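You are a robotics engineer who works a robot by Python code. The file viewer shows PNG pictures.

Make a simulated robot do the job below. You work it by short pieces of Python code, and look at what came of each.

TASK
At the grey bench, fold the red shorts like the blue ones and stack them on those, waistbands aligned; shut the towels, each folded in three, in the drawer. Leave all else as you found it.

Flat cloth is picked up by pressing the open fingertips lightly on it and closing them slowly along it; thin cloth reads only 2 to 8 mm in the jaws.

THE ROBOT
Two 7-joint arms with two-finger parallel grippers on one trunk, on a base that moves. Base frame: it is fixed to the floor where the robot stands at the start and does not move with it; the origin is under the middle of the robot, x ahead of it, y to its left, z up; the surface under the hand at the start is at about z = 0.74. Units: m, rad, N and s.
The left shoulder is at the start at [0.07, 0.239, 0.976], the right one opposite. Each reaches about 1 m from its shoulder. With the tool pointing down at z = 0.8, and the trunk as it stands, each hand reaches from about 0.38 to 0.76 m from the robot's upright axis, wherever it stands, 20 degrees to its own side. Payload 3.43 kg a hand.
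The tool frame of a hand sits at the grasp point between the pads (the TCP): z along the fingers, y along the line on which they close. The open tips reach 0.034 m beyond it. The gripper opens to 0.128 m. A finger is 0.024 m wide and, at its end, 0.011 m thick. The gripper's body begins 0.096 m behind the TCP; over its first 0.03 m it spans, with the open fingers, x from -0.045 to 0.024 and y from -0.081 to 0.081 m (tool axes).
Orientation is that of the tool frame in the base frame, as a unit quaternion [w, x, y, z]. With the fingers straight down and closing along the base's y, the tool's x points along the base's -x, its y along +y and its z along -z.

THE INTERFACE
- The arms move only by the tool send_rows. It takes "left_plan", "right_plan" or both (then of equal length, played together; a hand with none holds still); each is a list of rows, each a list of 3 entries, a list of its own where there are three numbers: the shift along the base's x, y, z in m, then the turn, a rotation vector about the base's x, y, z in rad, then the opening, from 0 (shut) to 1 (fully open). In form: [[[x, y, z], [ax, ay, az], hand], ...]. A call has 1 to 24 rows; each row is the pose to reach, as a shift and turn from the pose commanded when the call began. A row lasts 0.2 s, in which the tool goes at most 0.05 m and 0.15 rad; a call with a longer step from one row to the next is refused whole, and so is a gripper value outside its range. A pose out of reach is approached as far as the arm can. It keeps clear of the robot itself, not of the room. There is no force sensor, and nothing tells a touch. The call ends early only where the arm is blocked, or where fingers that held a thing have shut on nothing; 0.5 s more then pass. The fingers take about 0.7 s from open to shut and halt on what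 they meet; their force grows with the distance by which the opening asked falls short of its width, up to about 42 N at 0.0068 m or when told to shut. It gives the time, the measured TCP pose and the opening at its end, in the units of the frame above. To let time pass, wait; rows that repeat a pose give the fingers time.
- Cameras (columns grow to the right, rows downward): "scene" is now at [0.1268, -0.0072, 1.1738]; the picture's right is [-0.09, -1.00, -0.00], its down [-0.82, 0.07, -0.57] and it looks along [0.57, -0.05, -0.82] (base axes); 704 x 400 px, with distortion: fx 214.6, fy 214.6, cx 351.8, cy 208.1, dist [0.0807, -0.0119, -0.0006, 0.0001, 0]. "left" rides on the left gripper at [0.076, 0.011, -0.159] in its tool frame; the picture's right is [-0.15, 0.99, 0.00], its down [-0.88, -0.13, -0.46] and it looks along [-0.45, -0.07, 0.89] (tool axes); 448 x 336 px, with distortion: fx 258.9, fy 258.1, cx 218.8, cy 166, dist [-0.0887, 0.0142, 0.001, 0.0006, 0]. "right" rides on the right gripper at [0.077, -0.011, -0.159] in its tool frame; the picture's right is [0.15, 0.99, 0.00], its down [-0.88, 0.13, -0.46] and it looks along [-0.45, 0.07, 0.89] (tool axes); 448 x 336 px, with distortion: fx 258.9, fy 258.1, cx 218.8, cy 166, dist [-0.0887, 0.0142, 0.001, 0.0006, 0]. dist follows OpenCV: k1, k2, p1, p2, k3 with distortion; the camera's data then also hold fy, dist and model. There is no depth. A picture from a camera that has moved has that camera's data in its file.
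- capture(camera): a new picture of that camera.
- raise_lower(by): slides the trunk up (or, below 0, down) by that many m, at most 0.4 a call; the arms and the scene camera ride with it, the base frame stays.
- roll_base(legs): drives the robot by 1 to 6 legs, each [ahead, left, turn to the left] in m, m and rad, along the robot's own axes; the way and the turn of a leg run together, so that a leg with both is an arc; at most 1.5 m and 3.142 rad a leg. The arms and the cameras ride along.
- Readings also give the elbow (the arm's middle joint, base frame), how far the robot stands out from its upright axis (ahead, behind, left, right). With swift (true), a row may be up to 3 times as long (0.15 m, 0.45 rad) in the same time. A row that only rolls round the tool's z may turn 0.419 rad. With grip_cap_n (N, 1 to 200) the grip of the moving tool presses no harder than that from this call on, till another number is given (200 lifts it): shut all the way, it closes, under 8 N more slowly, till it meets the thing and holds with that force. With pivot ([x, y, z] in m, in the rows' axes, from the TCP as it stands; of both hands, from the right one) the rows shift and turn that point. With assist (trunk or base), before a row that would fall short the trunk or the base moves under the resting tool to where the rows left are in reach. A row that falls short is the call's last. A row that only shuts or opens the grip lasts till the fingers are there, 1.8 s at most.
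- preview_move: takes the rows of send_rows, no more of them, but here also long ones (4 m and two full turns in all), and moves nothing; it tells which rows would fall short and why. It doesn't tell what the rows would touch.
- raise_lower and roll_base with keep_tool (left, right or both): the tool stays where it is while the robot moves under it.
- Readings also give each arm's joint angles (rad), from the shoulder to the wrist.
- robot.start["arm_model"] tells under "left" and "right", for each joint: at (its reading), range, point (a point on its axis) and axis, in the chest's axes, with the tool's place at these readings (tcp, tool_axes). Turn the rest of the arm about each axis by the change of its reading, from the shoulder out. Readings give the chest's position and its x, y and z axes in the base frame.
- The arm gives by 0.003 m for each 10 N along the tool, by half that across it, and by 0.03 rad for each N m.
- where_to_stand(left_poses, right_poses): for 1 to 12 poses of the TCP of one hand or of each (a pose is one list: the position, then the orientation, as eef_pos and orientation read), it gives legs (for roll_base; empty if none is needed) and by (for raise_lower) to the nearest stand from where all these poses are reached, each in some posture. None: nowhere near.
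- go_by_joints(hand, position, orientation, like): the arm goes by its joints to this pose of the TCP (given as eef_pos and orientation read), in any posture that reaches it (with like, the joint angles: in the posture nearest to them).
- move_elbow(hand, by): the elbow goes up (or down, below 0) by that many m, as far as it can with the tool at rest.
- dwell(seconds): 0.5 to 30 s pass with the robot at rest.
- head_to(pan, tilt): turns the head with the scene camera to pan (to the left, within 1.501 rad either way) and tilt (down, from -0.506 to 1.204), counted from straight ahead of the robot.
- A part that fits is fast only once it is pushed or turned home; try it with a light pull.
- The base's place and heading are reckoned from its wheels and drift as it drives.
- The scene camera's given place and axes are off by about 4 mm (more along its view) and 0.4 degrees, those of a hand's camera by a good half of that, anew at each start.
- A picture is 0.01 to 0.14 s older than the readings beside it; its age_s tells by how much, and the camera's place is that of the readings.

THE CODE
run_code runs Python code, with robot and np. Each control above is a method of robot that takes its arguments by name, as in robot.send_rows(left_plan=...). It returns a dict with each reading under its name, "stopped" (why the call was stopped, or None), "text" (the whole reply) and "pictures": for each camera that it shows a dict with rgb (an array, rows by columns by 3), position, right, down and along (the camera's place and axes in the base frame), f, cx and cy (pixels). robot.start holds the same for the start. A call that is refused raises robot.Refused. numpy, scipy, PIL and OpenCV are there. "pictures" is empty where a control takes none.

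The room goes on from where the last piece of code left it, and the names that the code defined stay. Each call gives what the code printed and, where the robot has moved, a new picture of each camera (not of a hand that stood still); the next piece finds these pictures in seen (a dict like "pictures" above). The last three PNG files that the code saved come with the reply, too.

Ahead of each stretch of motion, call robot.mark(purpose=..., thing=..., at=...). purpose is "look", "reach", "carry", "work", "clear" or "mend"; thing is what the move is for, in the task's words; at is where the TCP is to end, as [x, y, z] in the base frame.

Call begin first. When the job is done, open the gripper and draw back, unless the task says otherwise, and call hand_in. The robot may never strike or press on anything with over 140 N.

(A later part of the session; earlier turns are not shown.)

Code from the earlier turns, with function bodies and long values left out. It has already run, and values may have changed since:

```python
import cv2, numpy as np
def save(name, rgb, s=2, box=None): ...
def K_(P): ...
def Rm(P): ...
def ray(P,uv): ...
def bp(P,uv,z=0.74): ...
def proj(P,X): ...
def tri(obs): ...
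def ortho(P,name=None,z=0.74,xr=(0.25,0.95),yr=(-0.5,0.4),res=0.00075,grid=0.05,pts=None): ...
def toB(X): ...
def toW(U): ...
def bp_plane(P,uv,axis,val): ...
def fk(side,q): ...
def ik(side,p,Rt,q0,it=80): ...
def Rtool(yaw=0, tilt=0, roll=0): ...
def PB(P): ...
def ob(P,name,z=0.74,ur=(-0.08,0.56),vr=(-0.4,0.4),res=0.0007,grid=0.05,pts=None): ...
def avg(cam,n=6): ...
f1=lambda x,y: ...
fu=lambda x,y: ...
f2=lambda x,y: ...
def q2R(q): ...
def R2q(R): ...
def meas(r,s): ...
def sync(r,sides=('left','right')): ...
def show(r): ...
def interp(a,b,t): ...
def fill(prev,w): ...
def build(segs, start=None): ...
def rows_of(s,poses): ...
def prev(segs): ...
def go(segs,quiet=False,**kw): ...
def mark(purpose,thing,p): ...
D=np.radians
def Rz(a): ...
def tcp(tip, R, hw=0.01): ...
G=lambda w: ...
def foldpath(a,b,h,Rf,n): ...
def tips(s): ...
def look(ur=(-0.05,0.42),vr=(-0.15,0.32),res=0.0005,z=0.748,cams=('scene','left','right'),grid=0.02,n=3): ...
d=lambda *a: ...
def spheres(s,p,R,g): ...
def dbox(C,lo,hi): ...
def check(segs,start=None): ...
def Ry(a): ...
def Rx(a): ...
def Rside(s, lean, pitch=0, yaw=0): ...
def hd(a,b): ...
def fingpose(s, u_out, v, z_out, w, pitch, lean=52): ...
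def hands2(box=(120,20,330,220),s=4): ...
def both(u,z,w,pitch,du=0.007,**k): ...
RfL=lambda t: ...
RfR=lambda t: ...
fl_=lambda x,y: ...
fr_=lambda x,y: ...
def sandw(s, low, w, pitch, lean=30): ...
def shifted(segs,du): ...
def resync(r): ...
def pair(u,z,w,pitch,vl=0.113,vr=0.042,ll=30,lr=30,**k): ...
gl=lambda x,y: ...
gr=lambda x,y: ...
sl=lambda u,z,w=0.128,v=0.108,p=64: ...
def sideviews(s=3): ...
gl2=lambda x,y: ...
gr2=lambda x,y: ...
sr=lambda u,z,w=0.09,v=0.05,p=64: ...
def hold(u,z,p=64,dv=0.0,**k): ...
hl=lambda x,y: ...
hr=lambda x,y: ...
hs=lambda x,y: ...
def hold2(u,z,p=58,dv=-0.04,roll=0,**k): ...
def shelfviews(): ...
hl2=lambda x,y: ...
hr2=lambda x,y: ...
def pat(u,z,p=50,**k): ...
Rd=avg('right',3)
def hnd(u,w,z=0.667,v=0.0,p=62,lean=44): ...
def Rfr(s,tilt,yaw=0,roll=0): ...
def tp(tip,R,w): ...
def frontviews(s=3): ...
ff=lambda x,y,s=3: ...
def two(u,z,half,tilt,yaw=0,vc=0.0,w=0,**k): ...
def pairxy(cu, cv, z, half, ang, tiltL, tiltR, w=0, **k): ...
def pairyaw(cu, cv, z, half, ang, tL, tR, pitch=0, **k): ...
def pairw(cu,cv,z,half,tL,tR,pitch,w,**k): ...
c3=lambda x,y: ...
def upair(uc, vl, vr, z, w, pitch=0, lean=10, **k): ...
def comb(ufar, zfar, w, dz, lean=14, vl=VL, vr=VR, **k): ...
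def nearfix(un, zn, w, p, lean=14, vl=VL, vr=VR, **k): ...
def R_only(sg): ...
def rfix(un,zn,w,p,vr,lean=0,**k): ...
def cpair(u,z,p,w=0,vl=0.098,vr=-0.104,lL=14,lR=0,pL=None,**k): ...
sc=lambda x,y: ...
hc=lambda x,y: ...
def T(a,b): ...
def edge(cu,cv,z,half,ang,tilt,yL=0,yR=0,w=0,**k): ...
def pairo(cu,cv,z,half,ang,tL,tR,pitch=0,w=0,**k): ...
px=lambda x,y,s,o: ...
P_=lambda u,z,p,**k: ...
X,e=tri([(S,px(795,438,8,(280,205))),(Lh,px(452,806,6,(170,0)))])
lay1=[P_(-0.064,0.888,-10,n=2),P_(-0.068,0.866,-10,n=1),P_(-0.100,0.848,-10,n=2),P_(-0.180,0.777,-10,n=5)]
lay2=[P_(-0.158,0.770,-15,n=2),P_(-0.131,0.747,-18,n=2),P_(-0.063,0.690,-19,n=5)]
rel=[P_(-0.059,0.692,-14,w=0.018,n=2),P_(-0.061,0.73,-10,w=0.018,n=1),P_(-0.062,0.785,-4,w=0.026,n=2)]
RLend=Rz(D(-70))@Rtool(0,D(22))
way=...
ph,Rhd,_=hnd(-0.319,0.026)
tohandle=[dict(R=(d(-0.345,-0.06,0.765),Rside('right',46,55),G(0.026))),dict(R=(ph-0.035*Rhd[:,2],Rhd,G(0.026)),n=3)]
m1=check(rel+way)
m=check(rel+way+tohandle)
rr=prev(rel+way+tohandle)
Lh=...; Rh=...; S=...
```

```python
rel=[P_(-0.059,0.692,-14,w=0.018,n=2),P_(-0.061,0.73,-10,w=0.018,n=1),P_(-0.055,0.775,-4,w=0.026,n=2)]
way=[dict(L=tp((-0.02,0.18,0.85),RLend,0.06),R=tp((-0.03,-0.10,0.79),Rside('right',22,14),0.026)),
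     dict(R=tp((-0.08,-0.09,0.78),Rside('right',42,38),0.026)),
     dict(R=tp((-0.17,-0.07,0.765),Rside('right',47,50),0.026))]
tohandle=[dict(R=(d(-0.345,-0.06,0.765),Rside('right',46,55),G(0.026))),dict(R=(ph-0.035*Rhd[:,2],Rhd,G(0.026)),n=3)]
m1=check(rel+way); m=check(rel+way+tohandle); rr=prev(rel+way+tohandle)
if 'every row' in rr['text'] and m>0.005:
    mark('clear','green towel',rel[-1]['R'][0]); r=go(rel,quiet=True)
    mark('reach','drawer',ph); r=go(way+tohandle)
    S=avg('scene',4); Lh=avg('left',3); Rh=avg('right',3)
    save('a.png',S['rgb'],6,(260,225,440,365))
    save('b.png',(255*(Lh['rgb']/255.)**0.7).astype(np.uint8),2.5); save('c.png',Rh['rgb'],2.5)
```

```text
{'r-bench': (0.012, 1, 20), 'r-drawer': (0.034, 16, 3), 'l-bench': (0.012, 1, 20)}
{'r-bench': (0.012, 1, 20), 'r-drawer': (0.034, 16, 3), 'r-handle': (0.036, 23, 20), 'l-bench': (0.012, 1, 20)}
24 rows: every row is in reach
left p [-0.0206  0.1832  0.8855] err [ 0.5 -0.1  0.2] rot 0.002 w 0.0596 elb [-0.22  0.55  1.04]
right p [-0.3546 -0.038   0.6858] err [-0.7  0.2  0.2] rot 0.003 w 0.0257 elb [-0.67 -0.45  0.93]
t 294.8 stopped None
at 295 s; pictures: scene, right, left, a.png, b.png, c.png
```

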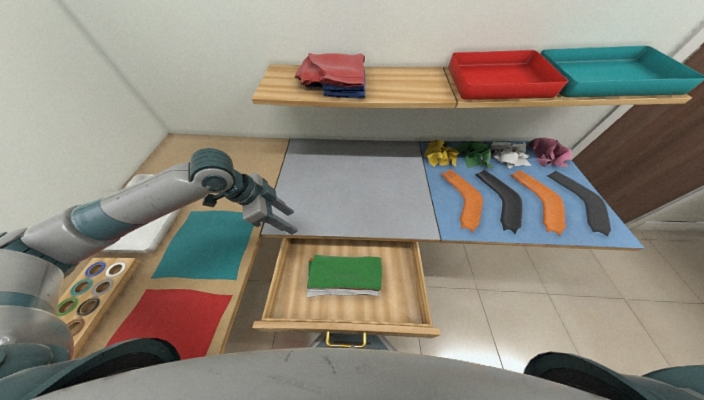

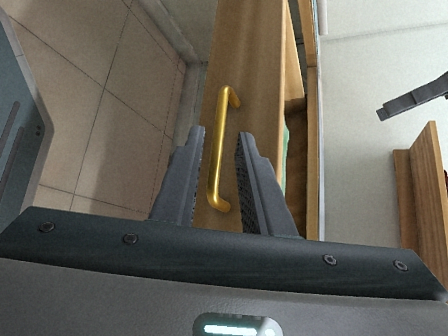

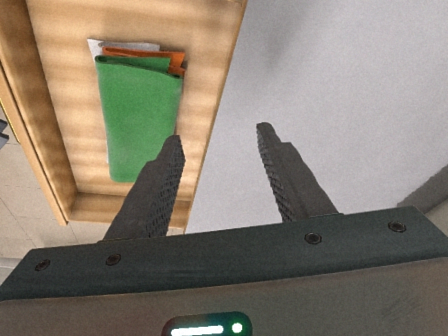

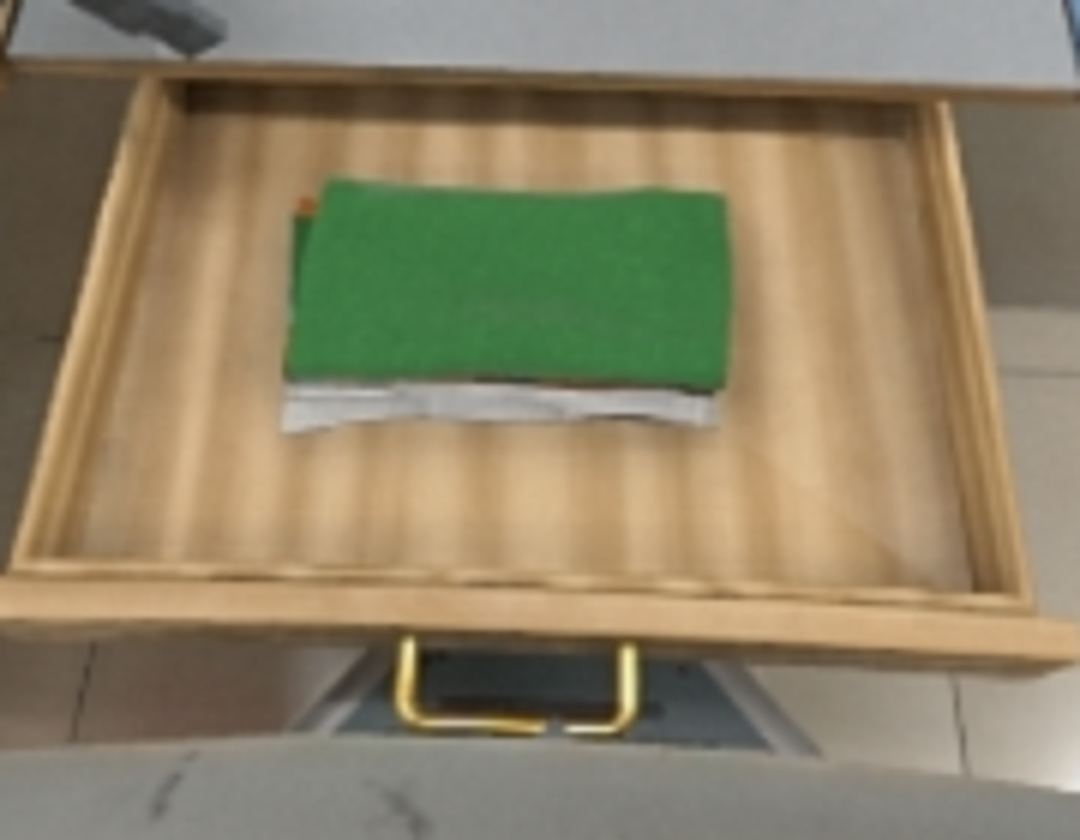

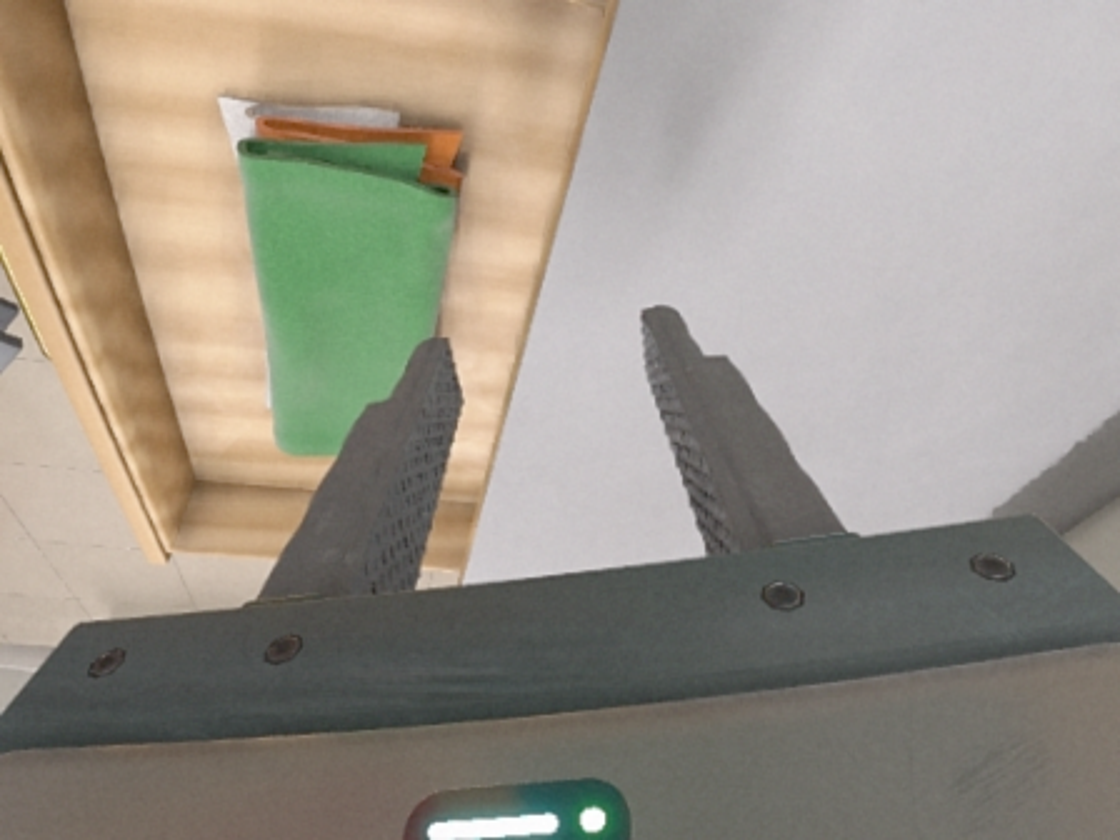

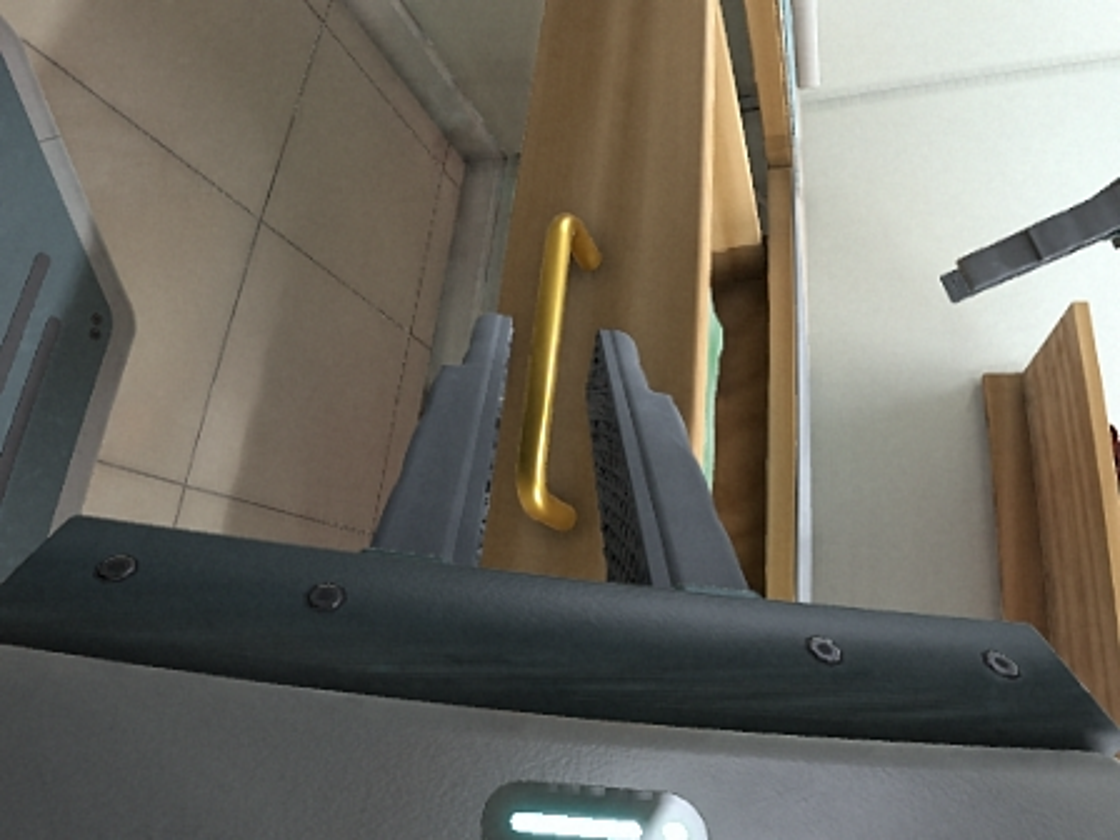

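```python
print('green top (right cam) if at far/near edge',bp_plane(Rh,hc(723,335),0,-0.055).round(3),bp_plane(Rh,hc(723,335),0,-0.16).round(3), bp_plane(Rh,hc(713,470),0,-0.16).round(3))
print('bench underside',bp_plane(Rh,hc(766,400),0,-0.003).round(3))
for nm,a,b in (('far left',(327,180),(458,190)),('near left',(287,378),(238,150)),('near right',(724,388),(280,452))):
    X,e=tri([(S,px(*a,6,(260,225))),(Lh,hc(*b))]); print(nm,toB(X).round(3),e)
print('bar px',[ (proj(PB(Rh),d(u,0,0.667))*2.5+1).round() for u in (-0.325,-0.319,-0.313)])
push=[dict(R=hnd(-0.319,0.024),n=3),dict(R=hnd(-0.319,0.0)),dict(R=hnd(-0.30,0),n=2),dict(R=hnd(-0.06,0),v=0.025),dict(R=hnd(-0.03,0),n=3)]
rr=prev(push)
save('a.png',(255*(Lh['rgb']/255.)**0.7).astype(np.uint8),10,(80,30,200,90))
```

```text
green top (right cam) if at far/near edge [-0.055  0.12   0.689] [-0.16   0.071  0.704] [-0.16  -0.01   0.701]
bench underside [-0.003  0.086  0.716]
far left [-0.046  0.129  0.685] [array([ 0.1, -0.1]), array([-0.3, -0.3])]
near left [-0.161  0.134  0.684] [array([ 0.4, -0.4]), array([-1.2, -1. ])]
near right [-0.159 -0.107  0.692] [array([ 0.5, -1.1]), array([-1.7, -1.1])]
bar px [array([541., 326.]), array([548., 334.]), array([554., 341.])]
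19 rows: every row is in reach
at 295 s; pictures: scene, a.png
```

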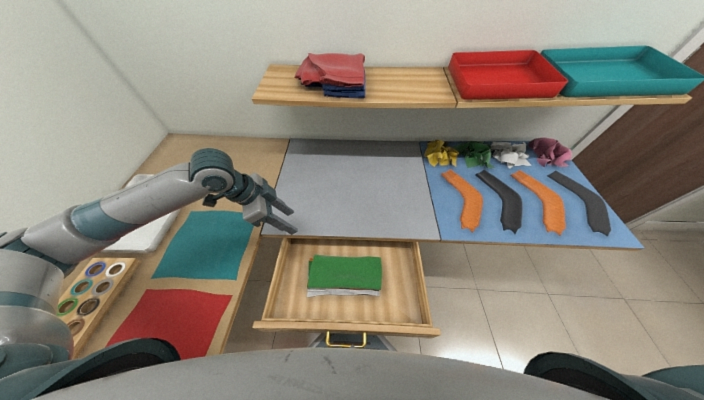

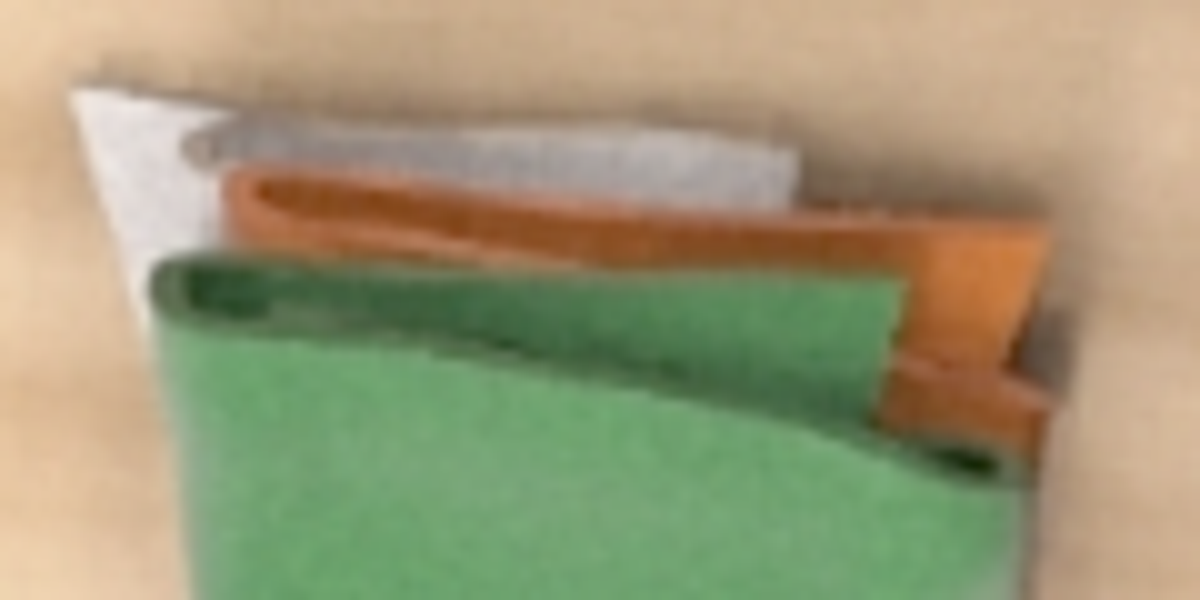

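```python
mark('reach','drawer',hnd(-0.319,0)[0]); r=go(push[:2],quiet=True); print('grip',r['right_width'])
if 0.004<r['right_width']<0.014:
    mark('work','drawer',hnd(-0.024,0)[0])
    r=go([dict(R=hnd(-0.30,0),n=2),dict(R=hnd(-0.06,0),v=0.025),dict(R=hnd(-0.03,0),n=2),dict(R=hnd(-0.018,0),n=2)])
    print('bar u by hand', meas(r,'right')[0]+0.020*meas(r,'right')[1][:,2])
    S=avg('scene',4); Rh=avg('right',3)
    save('a.png',S['rgb'],6,(250,190,450,310)); save('c.png',Rh['rgb'],2.5)
```

```text
grip 0.0097
left p [-0.022   0.1831  0.886 ] err [-0.8 -0.1  0.7] rot 0.002 w 0.0596 elb [-0.22  0.55  1.04]
right p [-0.0393 -0.0156  0.6736] err [-8.6 -1.7 -0.2] rot 0.013 w 0.0097 elb [-0.47 -0.36  0.81]
t 300.5 stopped None
bar u by hand [-0.0268 -0.0015  0.6668]
at 300 s; pictures: scene, right, a.png, c.png
```

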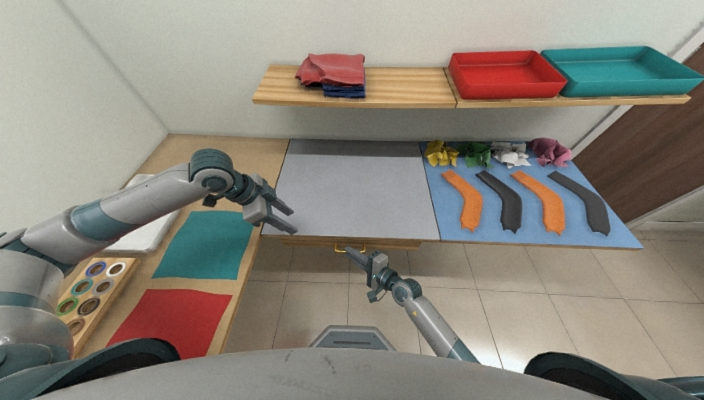

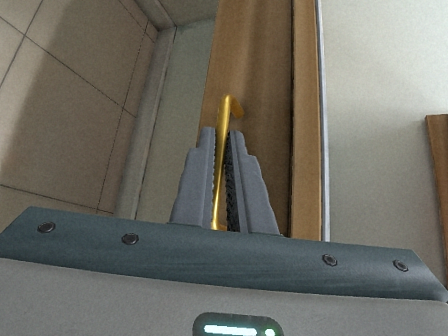

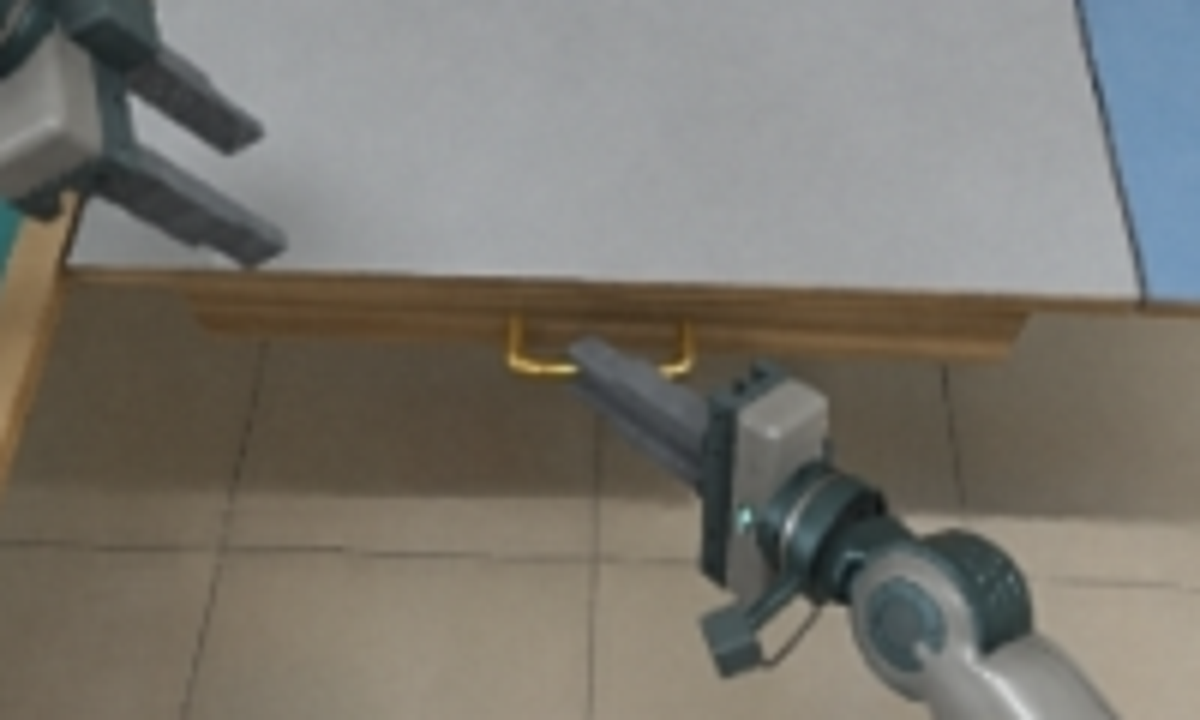

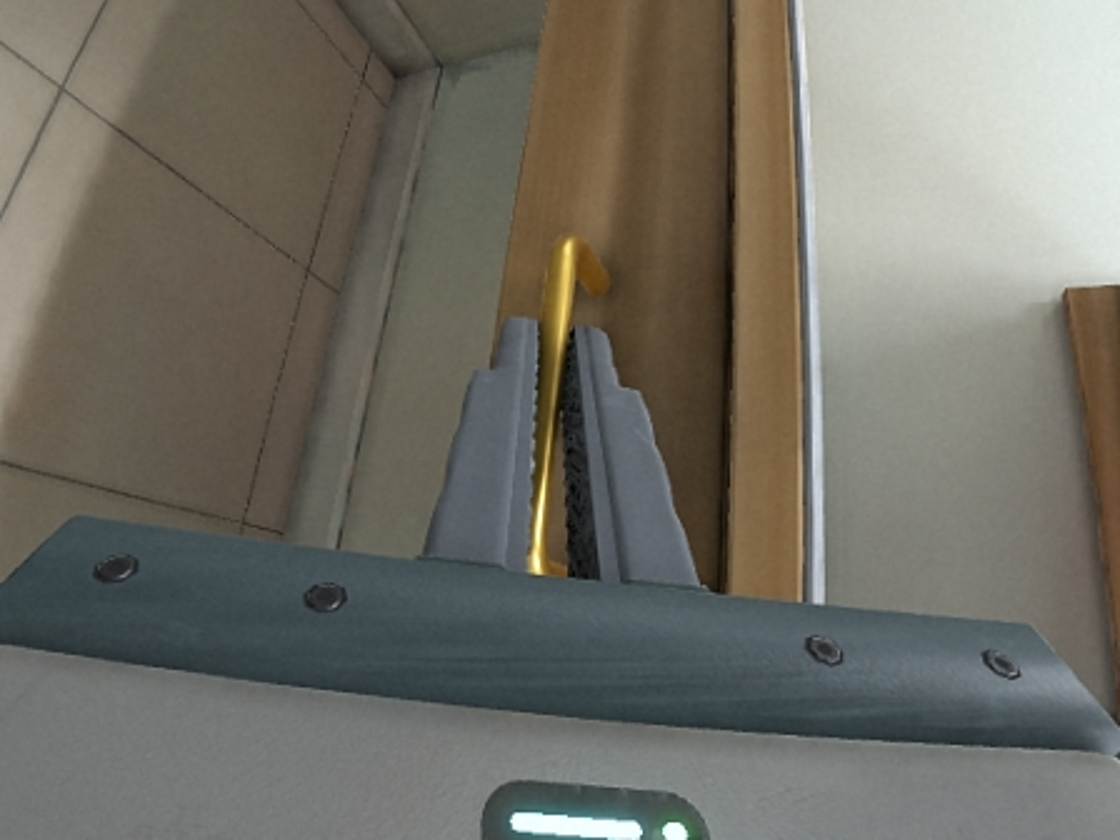

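```python
r=go([dict(R=hnd(-0.013,0),n=2)])
print('bar u by hand', meas(r,'right')[0]+0.020*meas(r,'right')[1][:,2])
Rh2=avg('right',3)
save('a.png',Rd['rgb'],2.5); save('c.png',Rh2['rgb'],2.5)
```

```text
left p [-0.0222  0.183   0.8862] err [-1.  -0.3  0.9] rot 0.005 w 0.0596 elb [-0.22  0.55  1.04]
right p [-0.0392 -0.0157  0.6736] err [-13.5  -1.8  -0.2] rot 0.018 w 0.0097 elb [-0.47 -0.36  0.81]
t 301.1 stopped None
bar u by hand [-0.0267 -0.0016  0.6667]
at 301 s; pictures: scene, a.png, c.png
```

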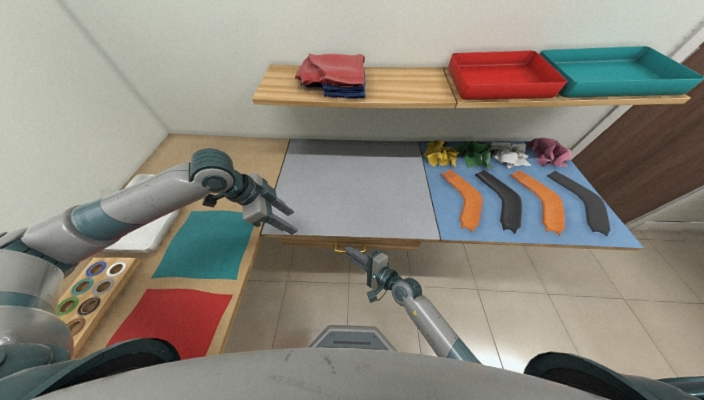

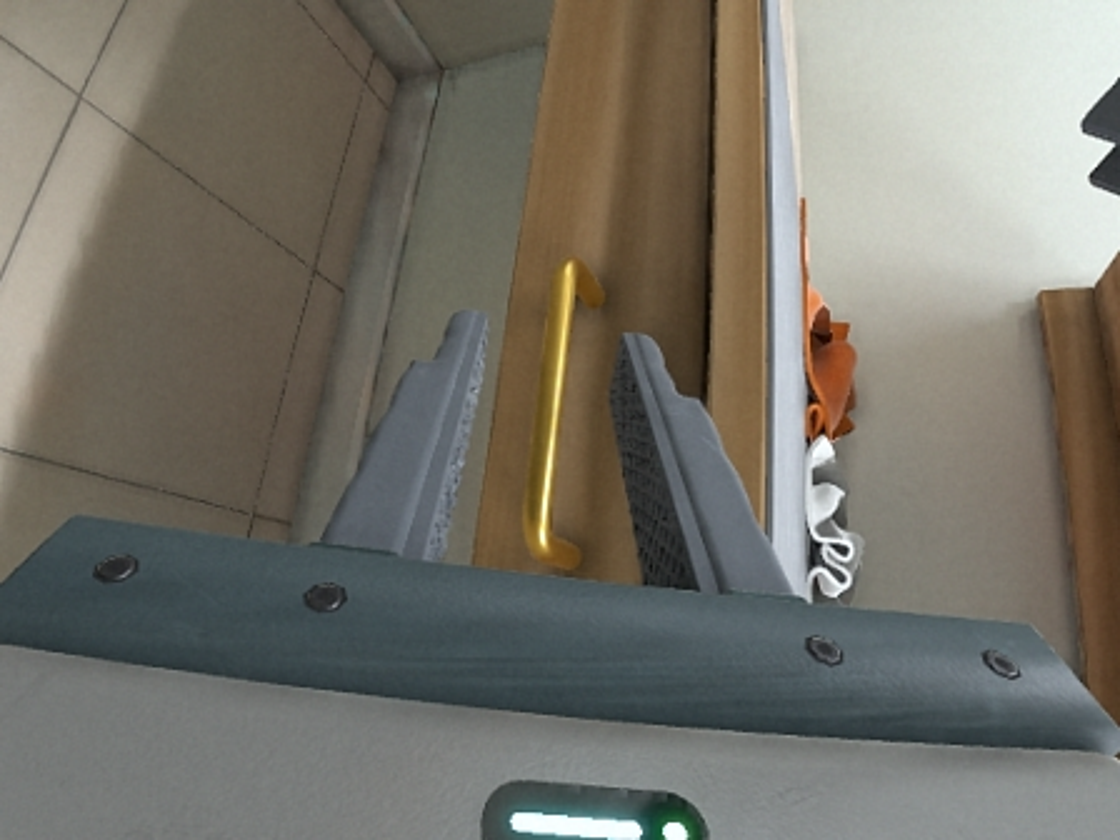

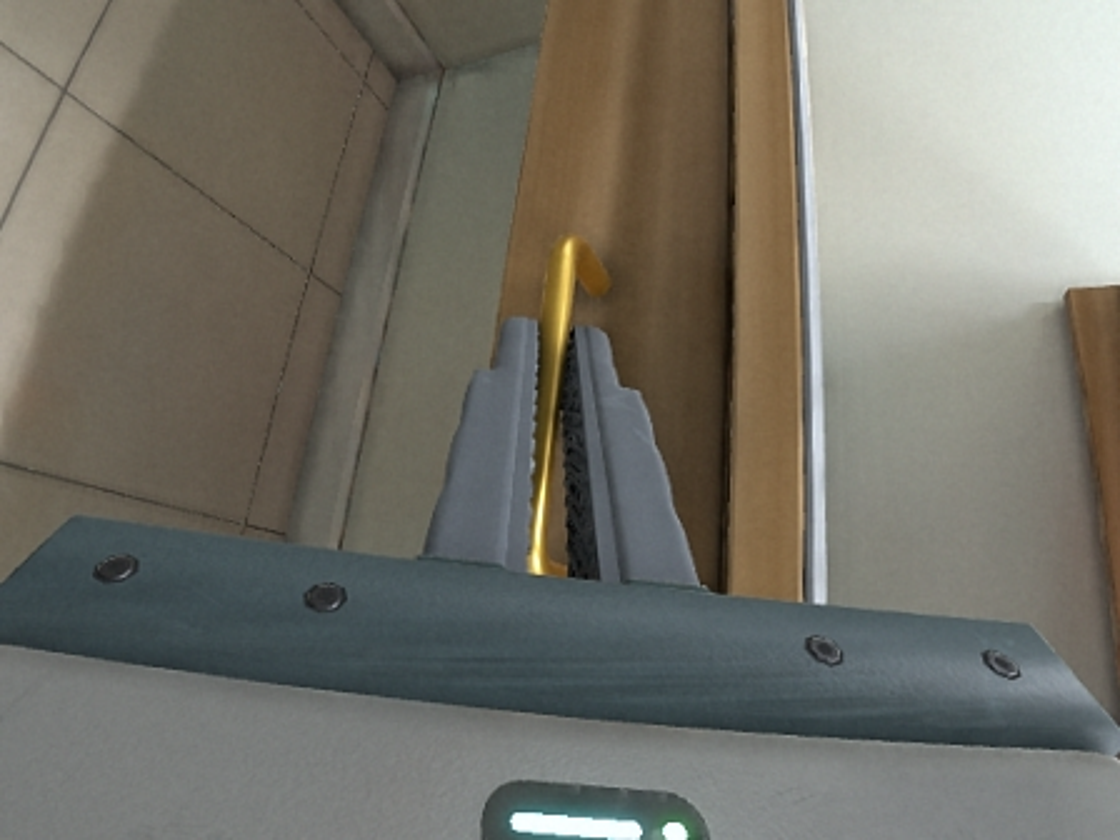

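```python
print('post foot before/after',bp_plane(Rd,hc(595,297),1,0.047).round(4),bp_plane(Rh2,hc(597,283),1,0.047).round(4))
print('bar corner before/after',bp_plane(Rd,hc(570,270),1,0.047).round(4),bp_plane(Rh2,hc(568,248),1,0.047).round(4))
p0,R0,_=hnd(-0.0255,0)
segs=[dict(R=hnd(-0.0245,0),n=1),dict(R=(p0,R0,G(0.028)),n=2),dict(R=(p0-0.04*R0[:,2],R0,G(0.03)),n=2),dict(R=(d(-0.15,-0.12,0.73),Rside('right',44,56),G(0.08)),n=4)]
rr=prev(segs)
if 'every row' in rr['text']:
    mark('clear','drawer',segs[-1]['R'][0]); r=go(segs)
    S=avg('scene',8); Rh=avg('right',3)
    save('a.png',S['rgb'],2); save('b.png',S['rgb'],10,(280,40,390,110)); save('c.png',Rh['rgb'],2.5)
```

```text
post foot before/after [0.0045 0.047  0.6687] [0.0047 0.047  0.6676]
bar corner before/after [-0.0185  0.047   0.666 ] [-0.0194  0.047   0.6655]
9 rows: every row is in reach
left p [-0.0206  0.1832  0.8854] err [ 0.5 -0.1  0.1] rot 0.003 w 0.0596 elb [-0.22  0.55  1.04]
right p [-0.1504 -0.1204  0.7305] err [-0.4 -0.4  0.5] rot 0.003 w 0.0799 elb [-0.58 -0.45  0.88]
t 303.8 stopped None
at 304 s; pictures: scene, right, a.png, b.png, c.png
```

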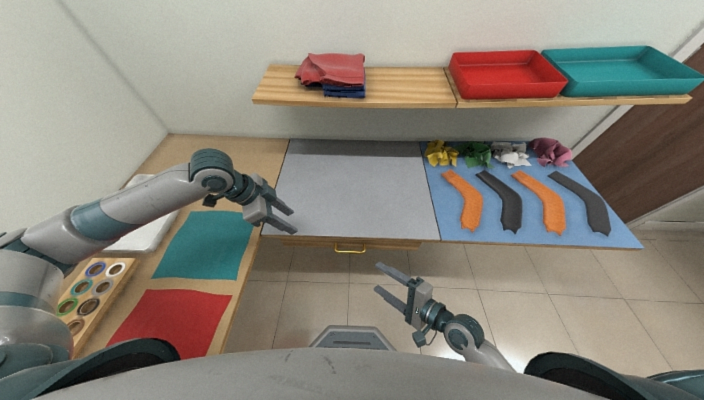

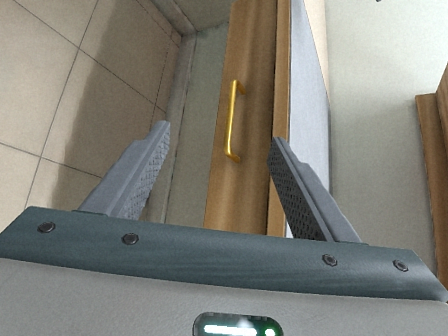

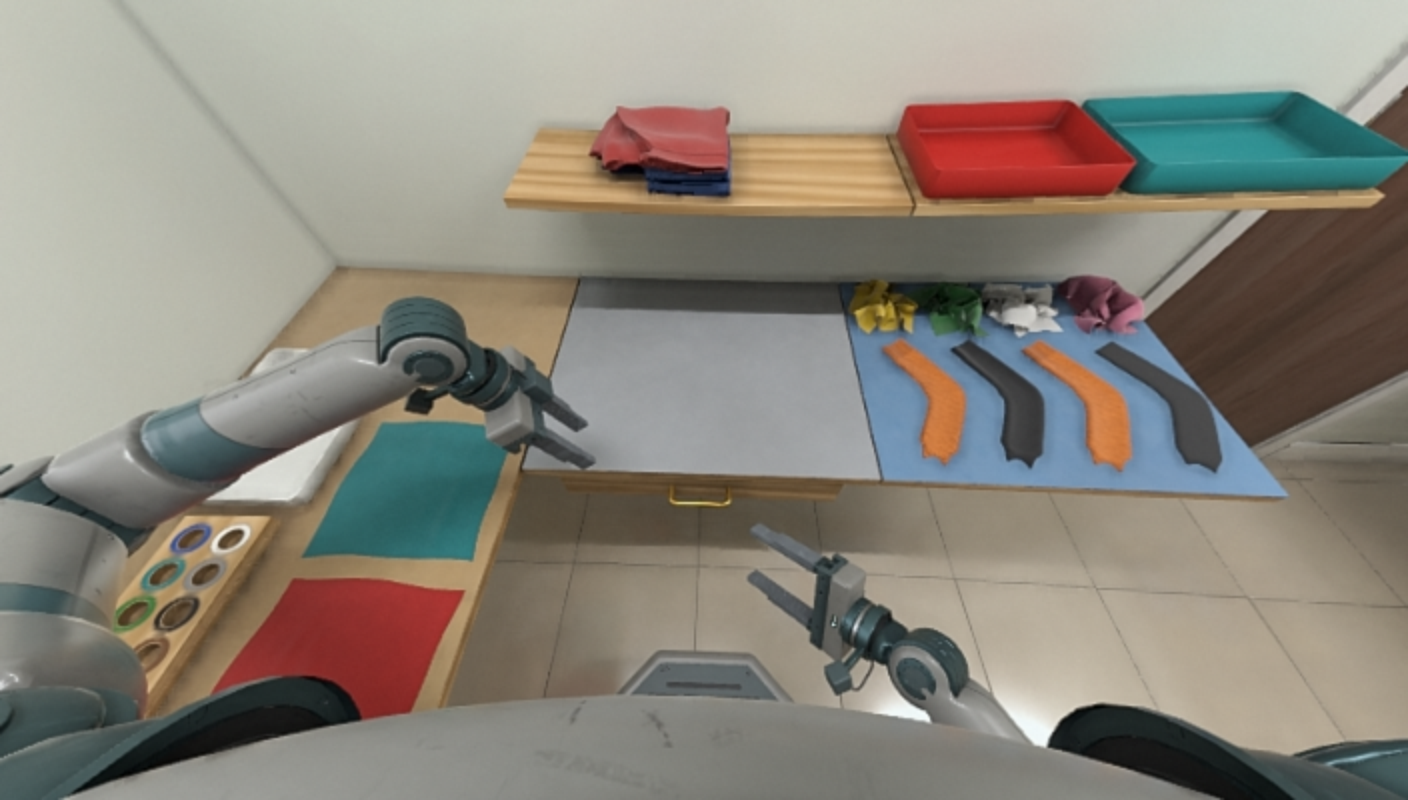

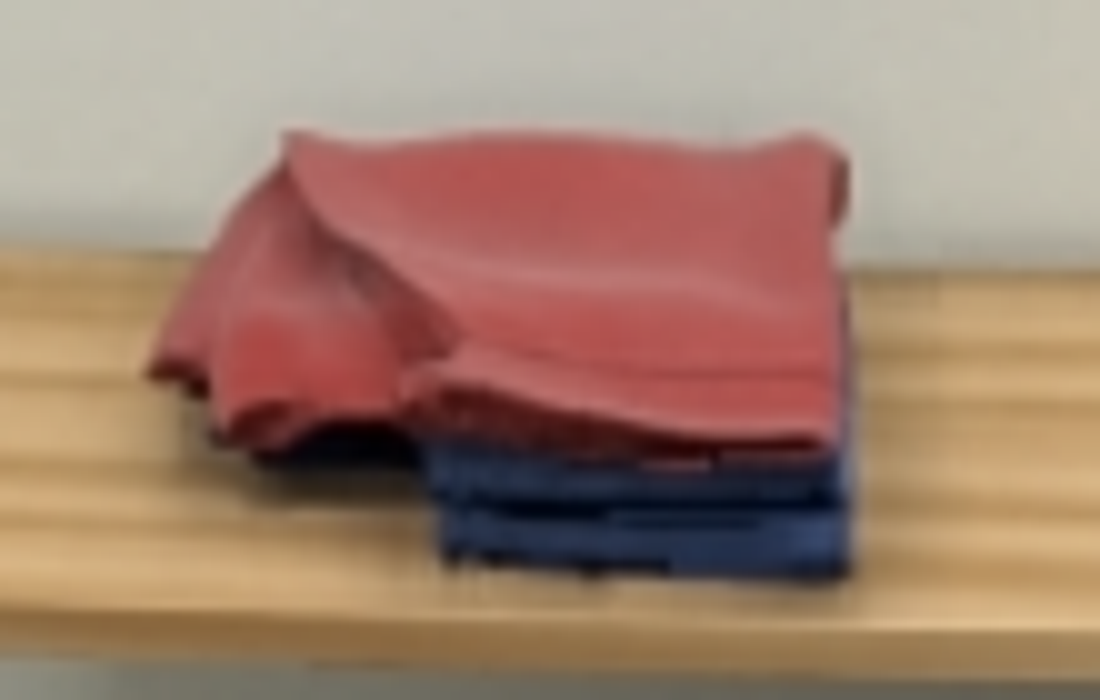

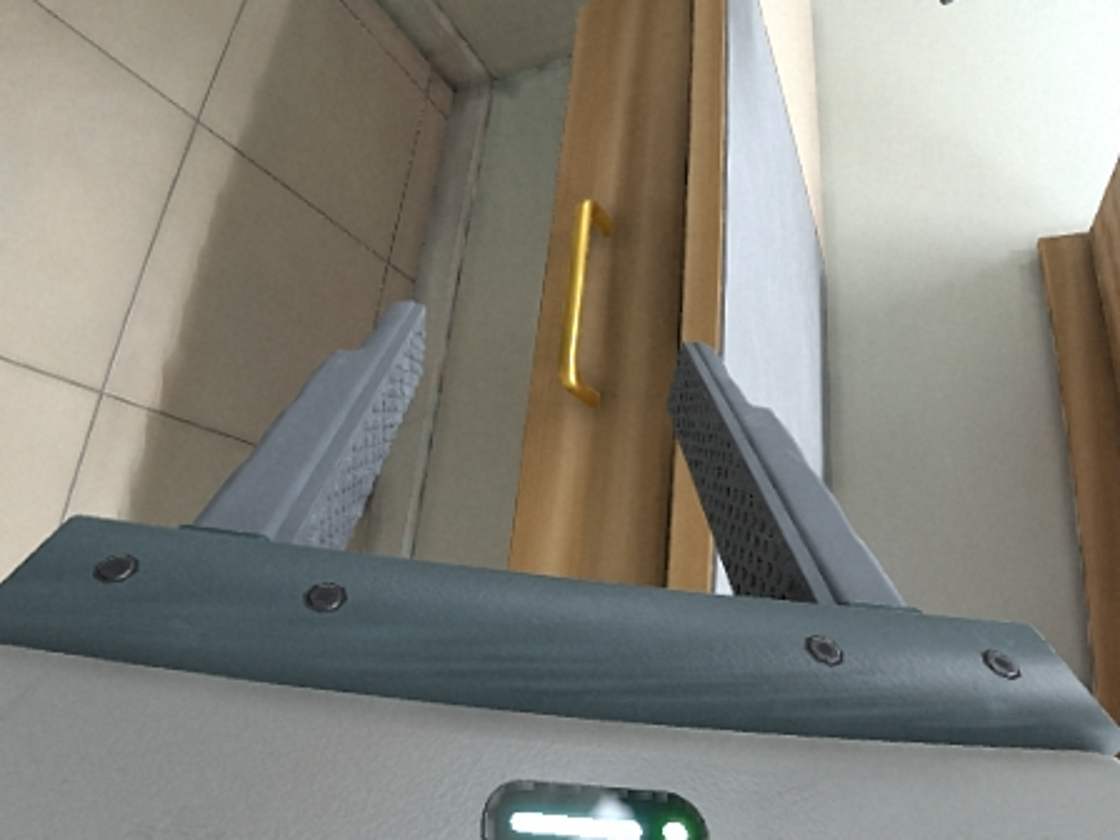

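Request:
hand_in()

```text
Handed in.
```

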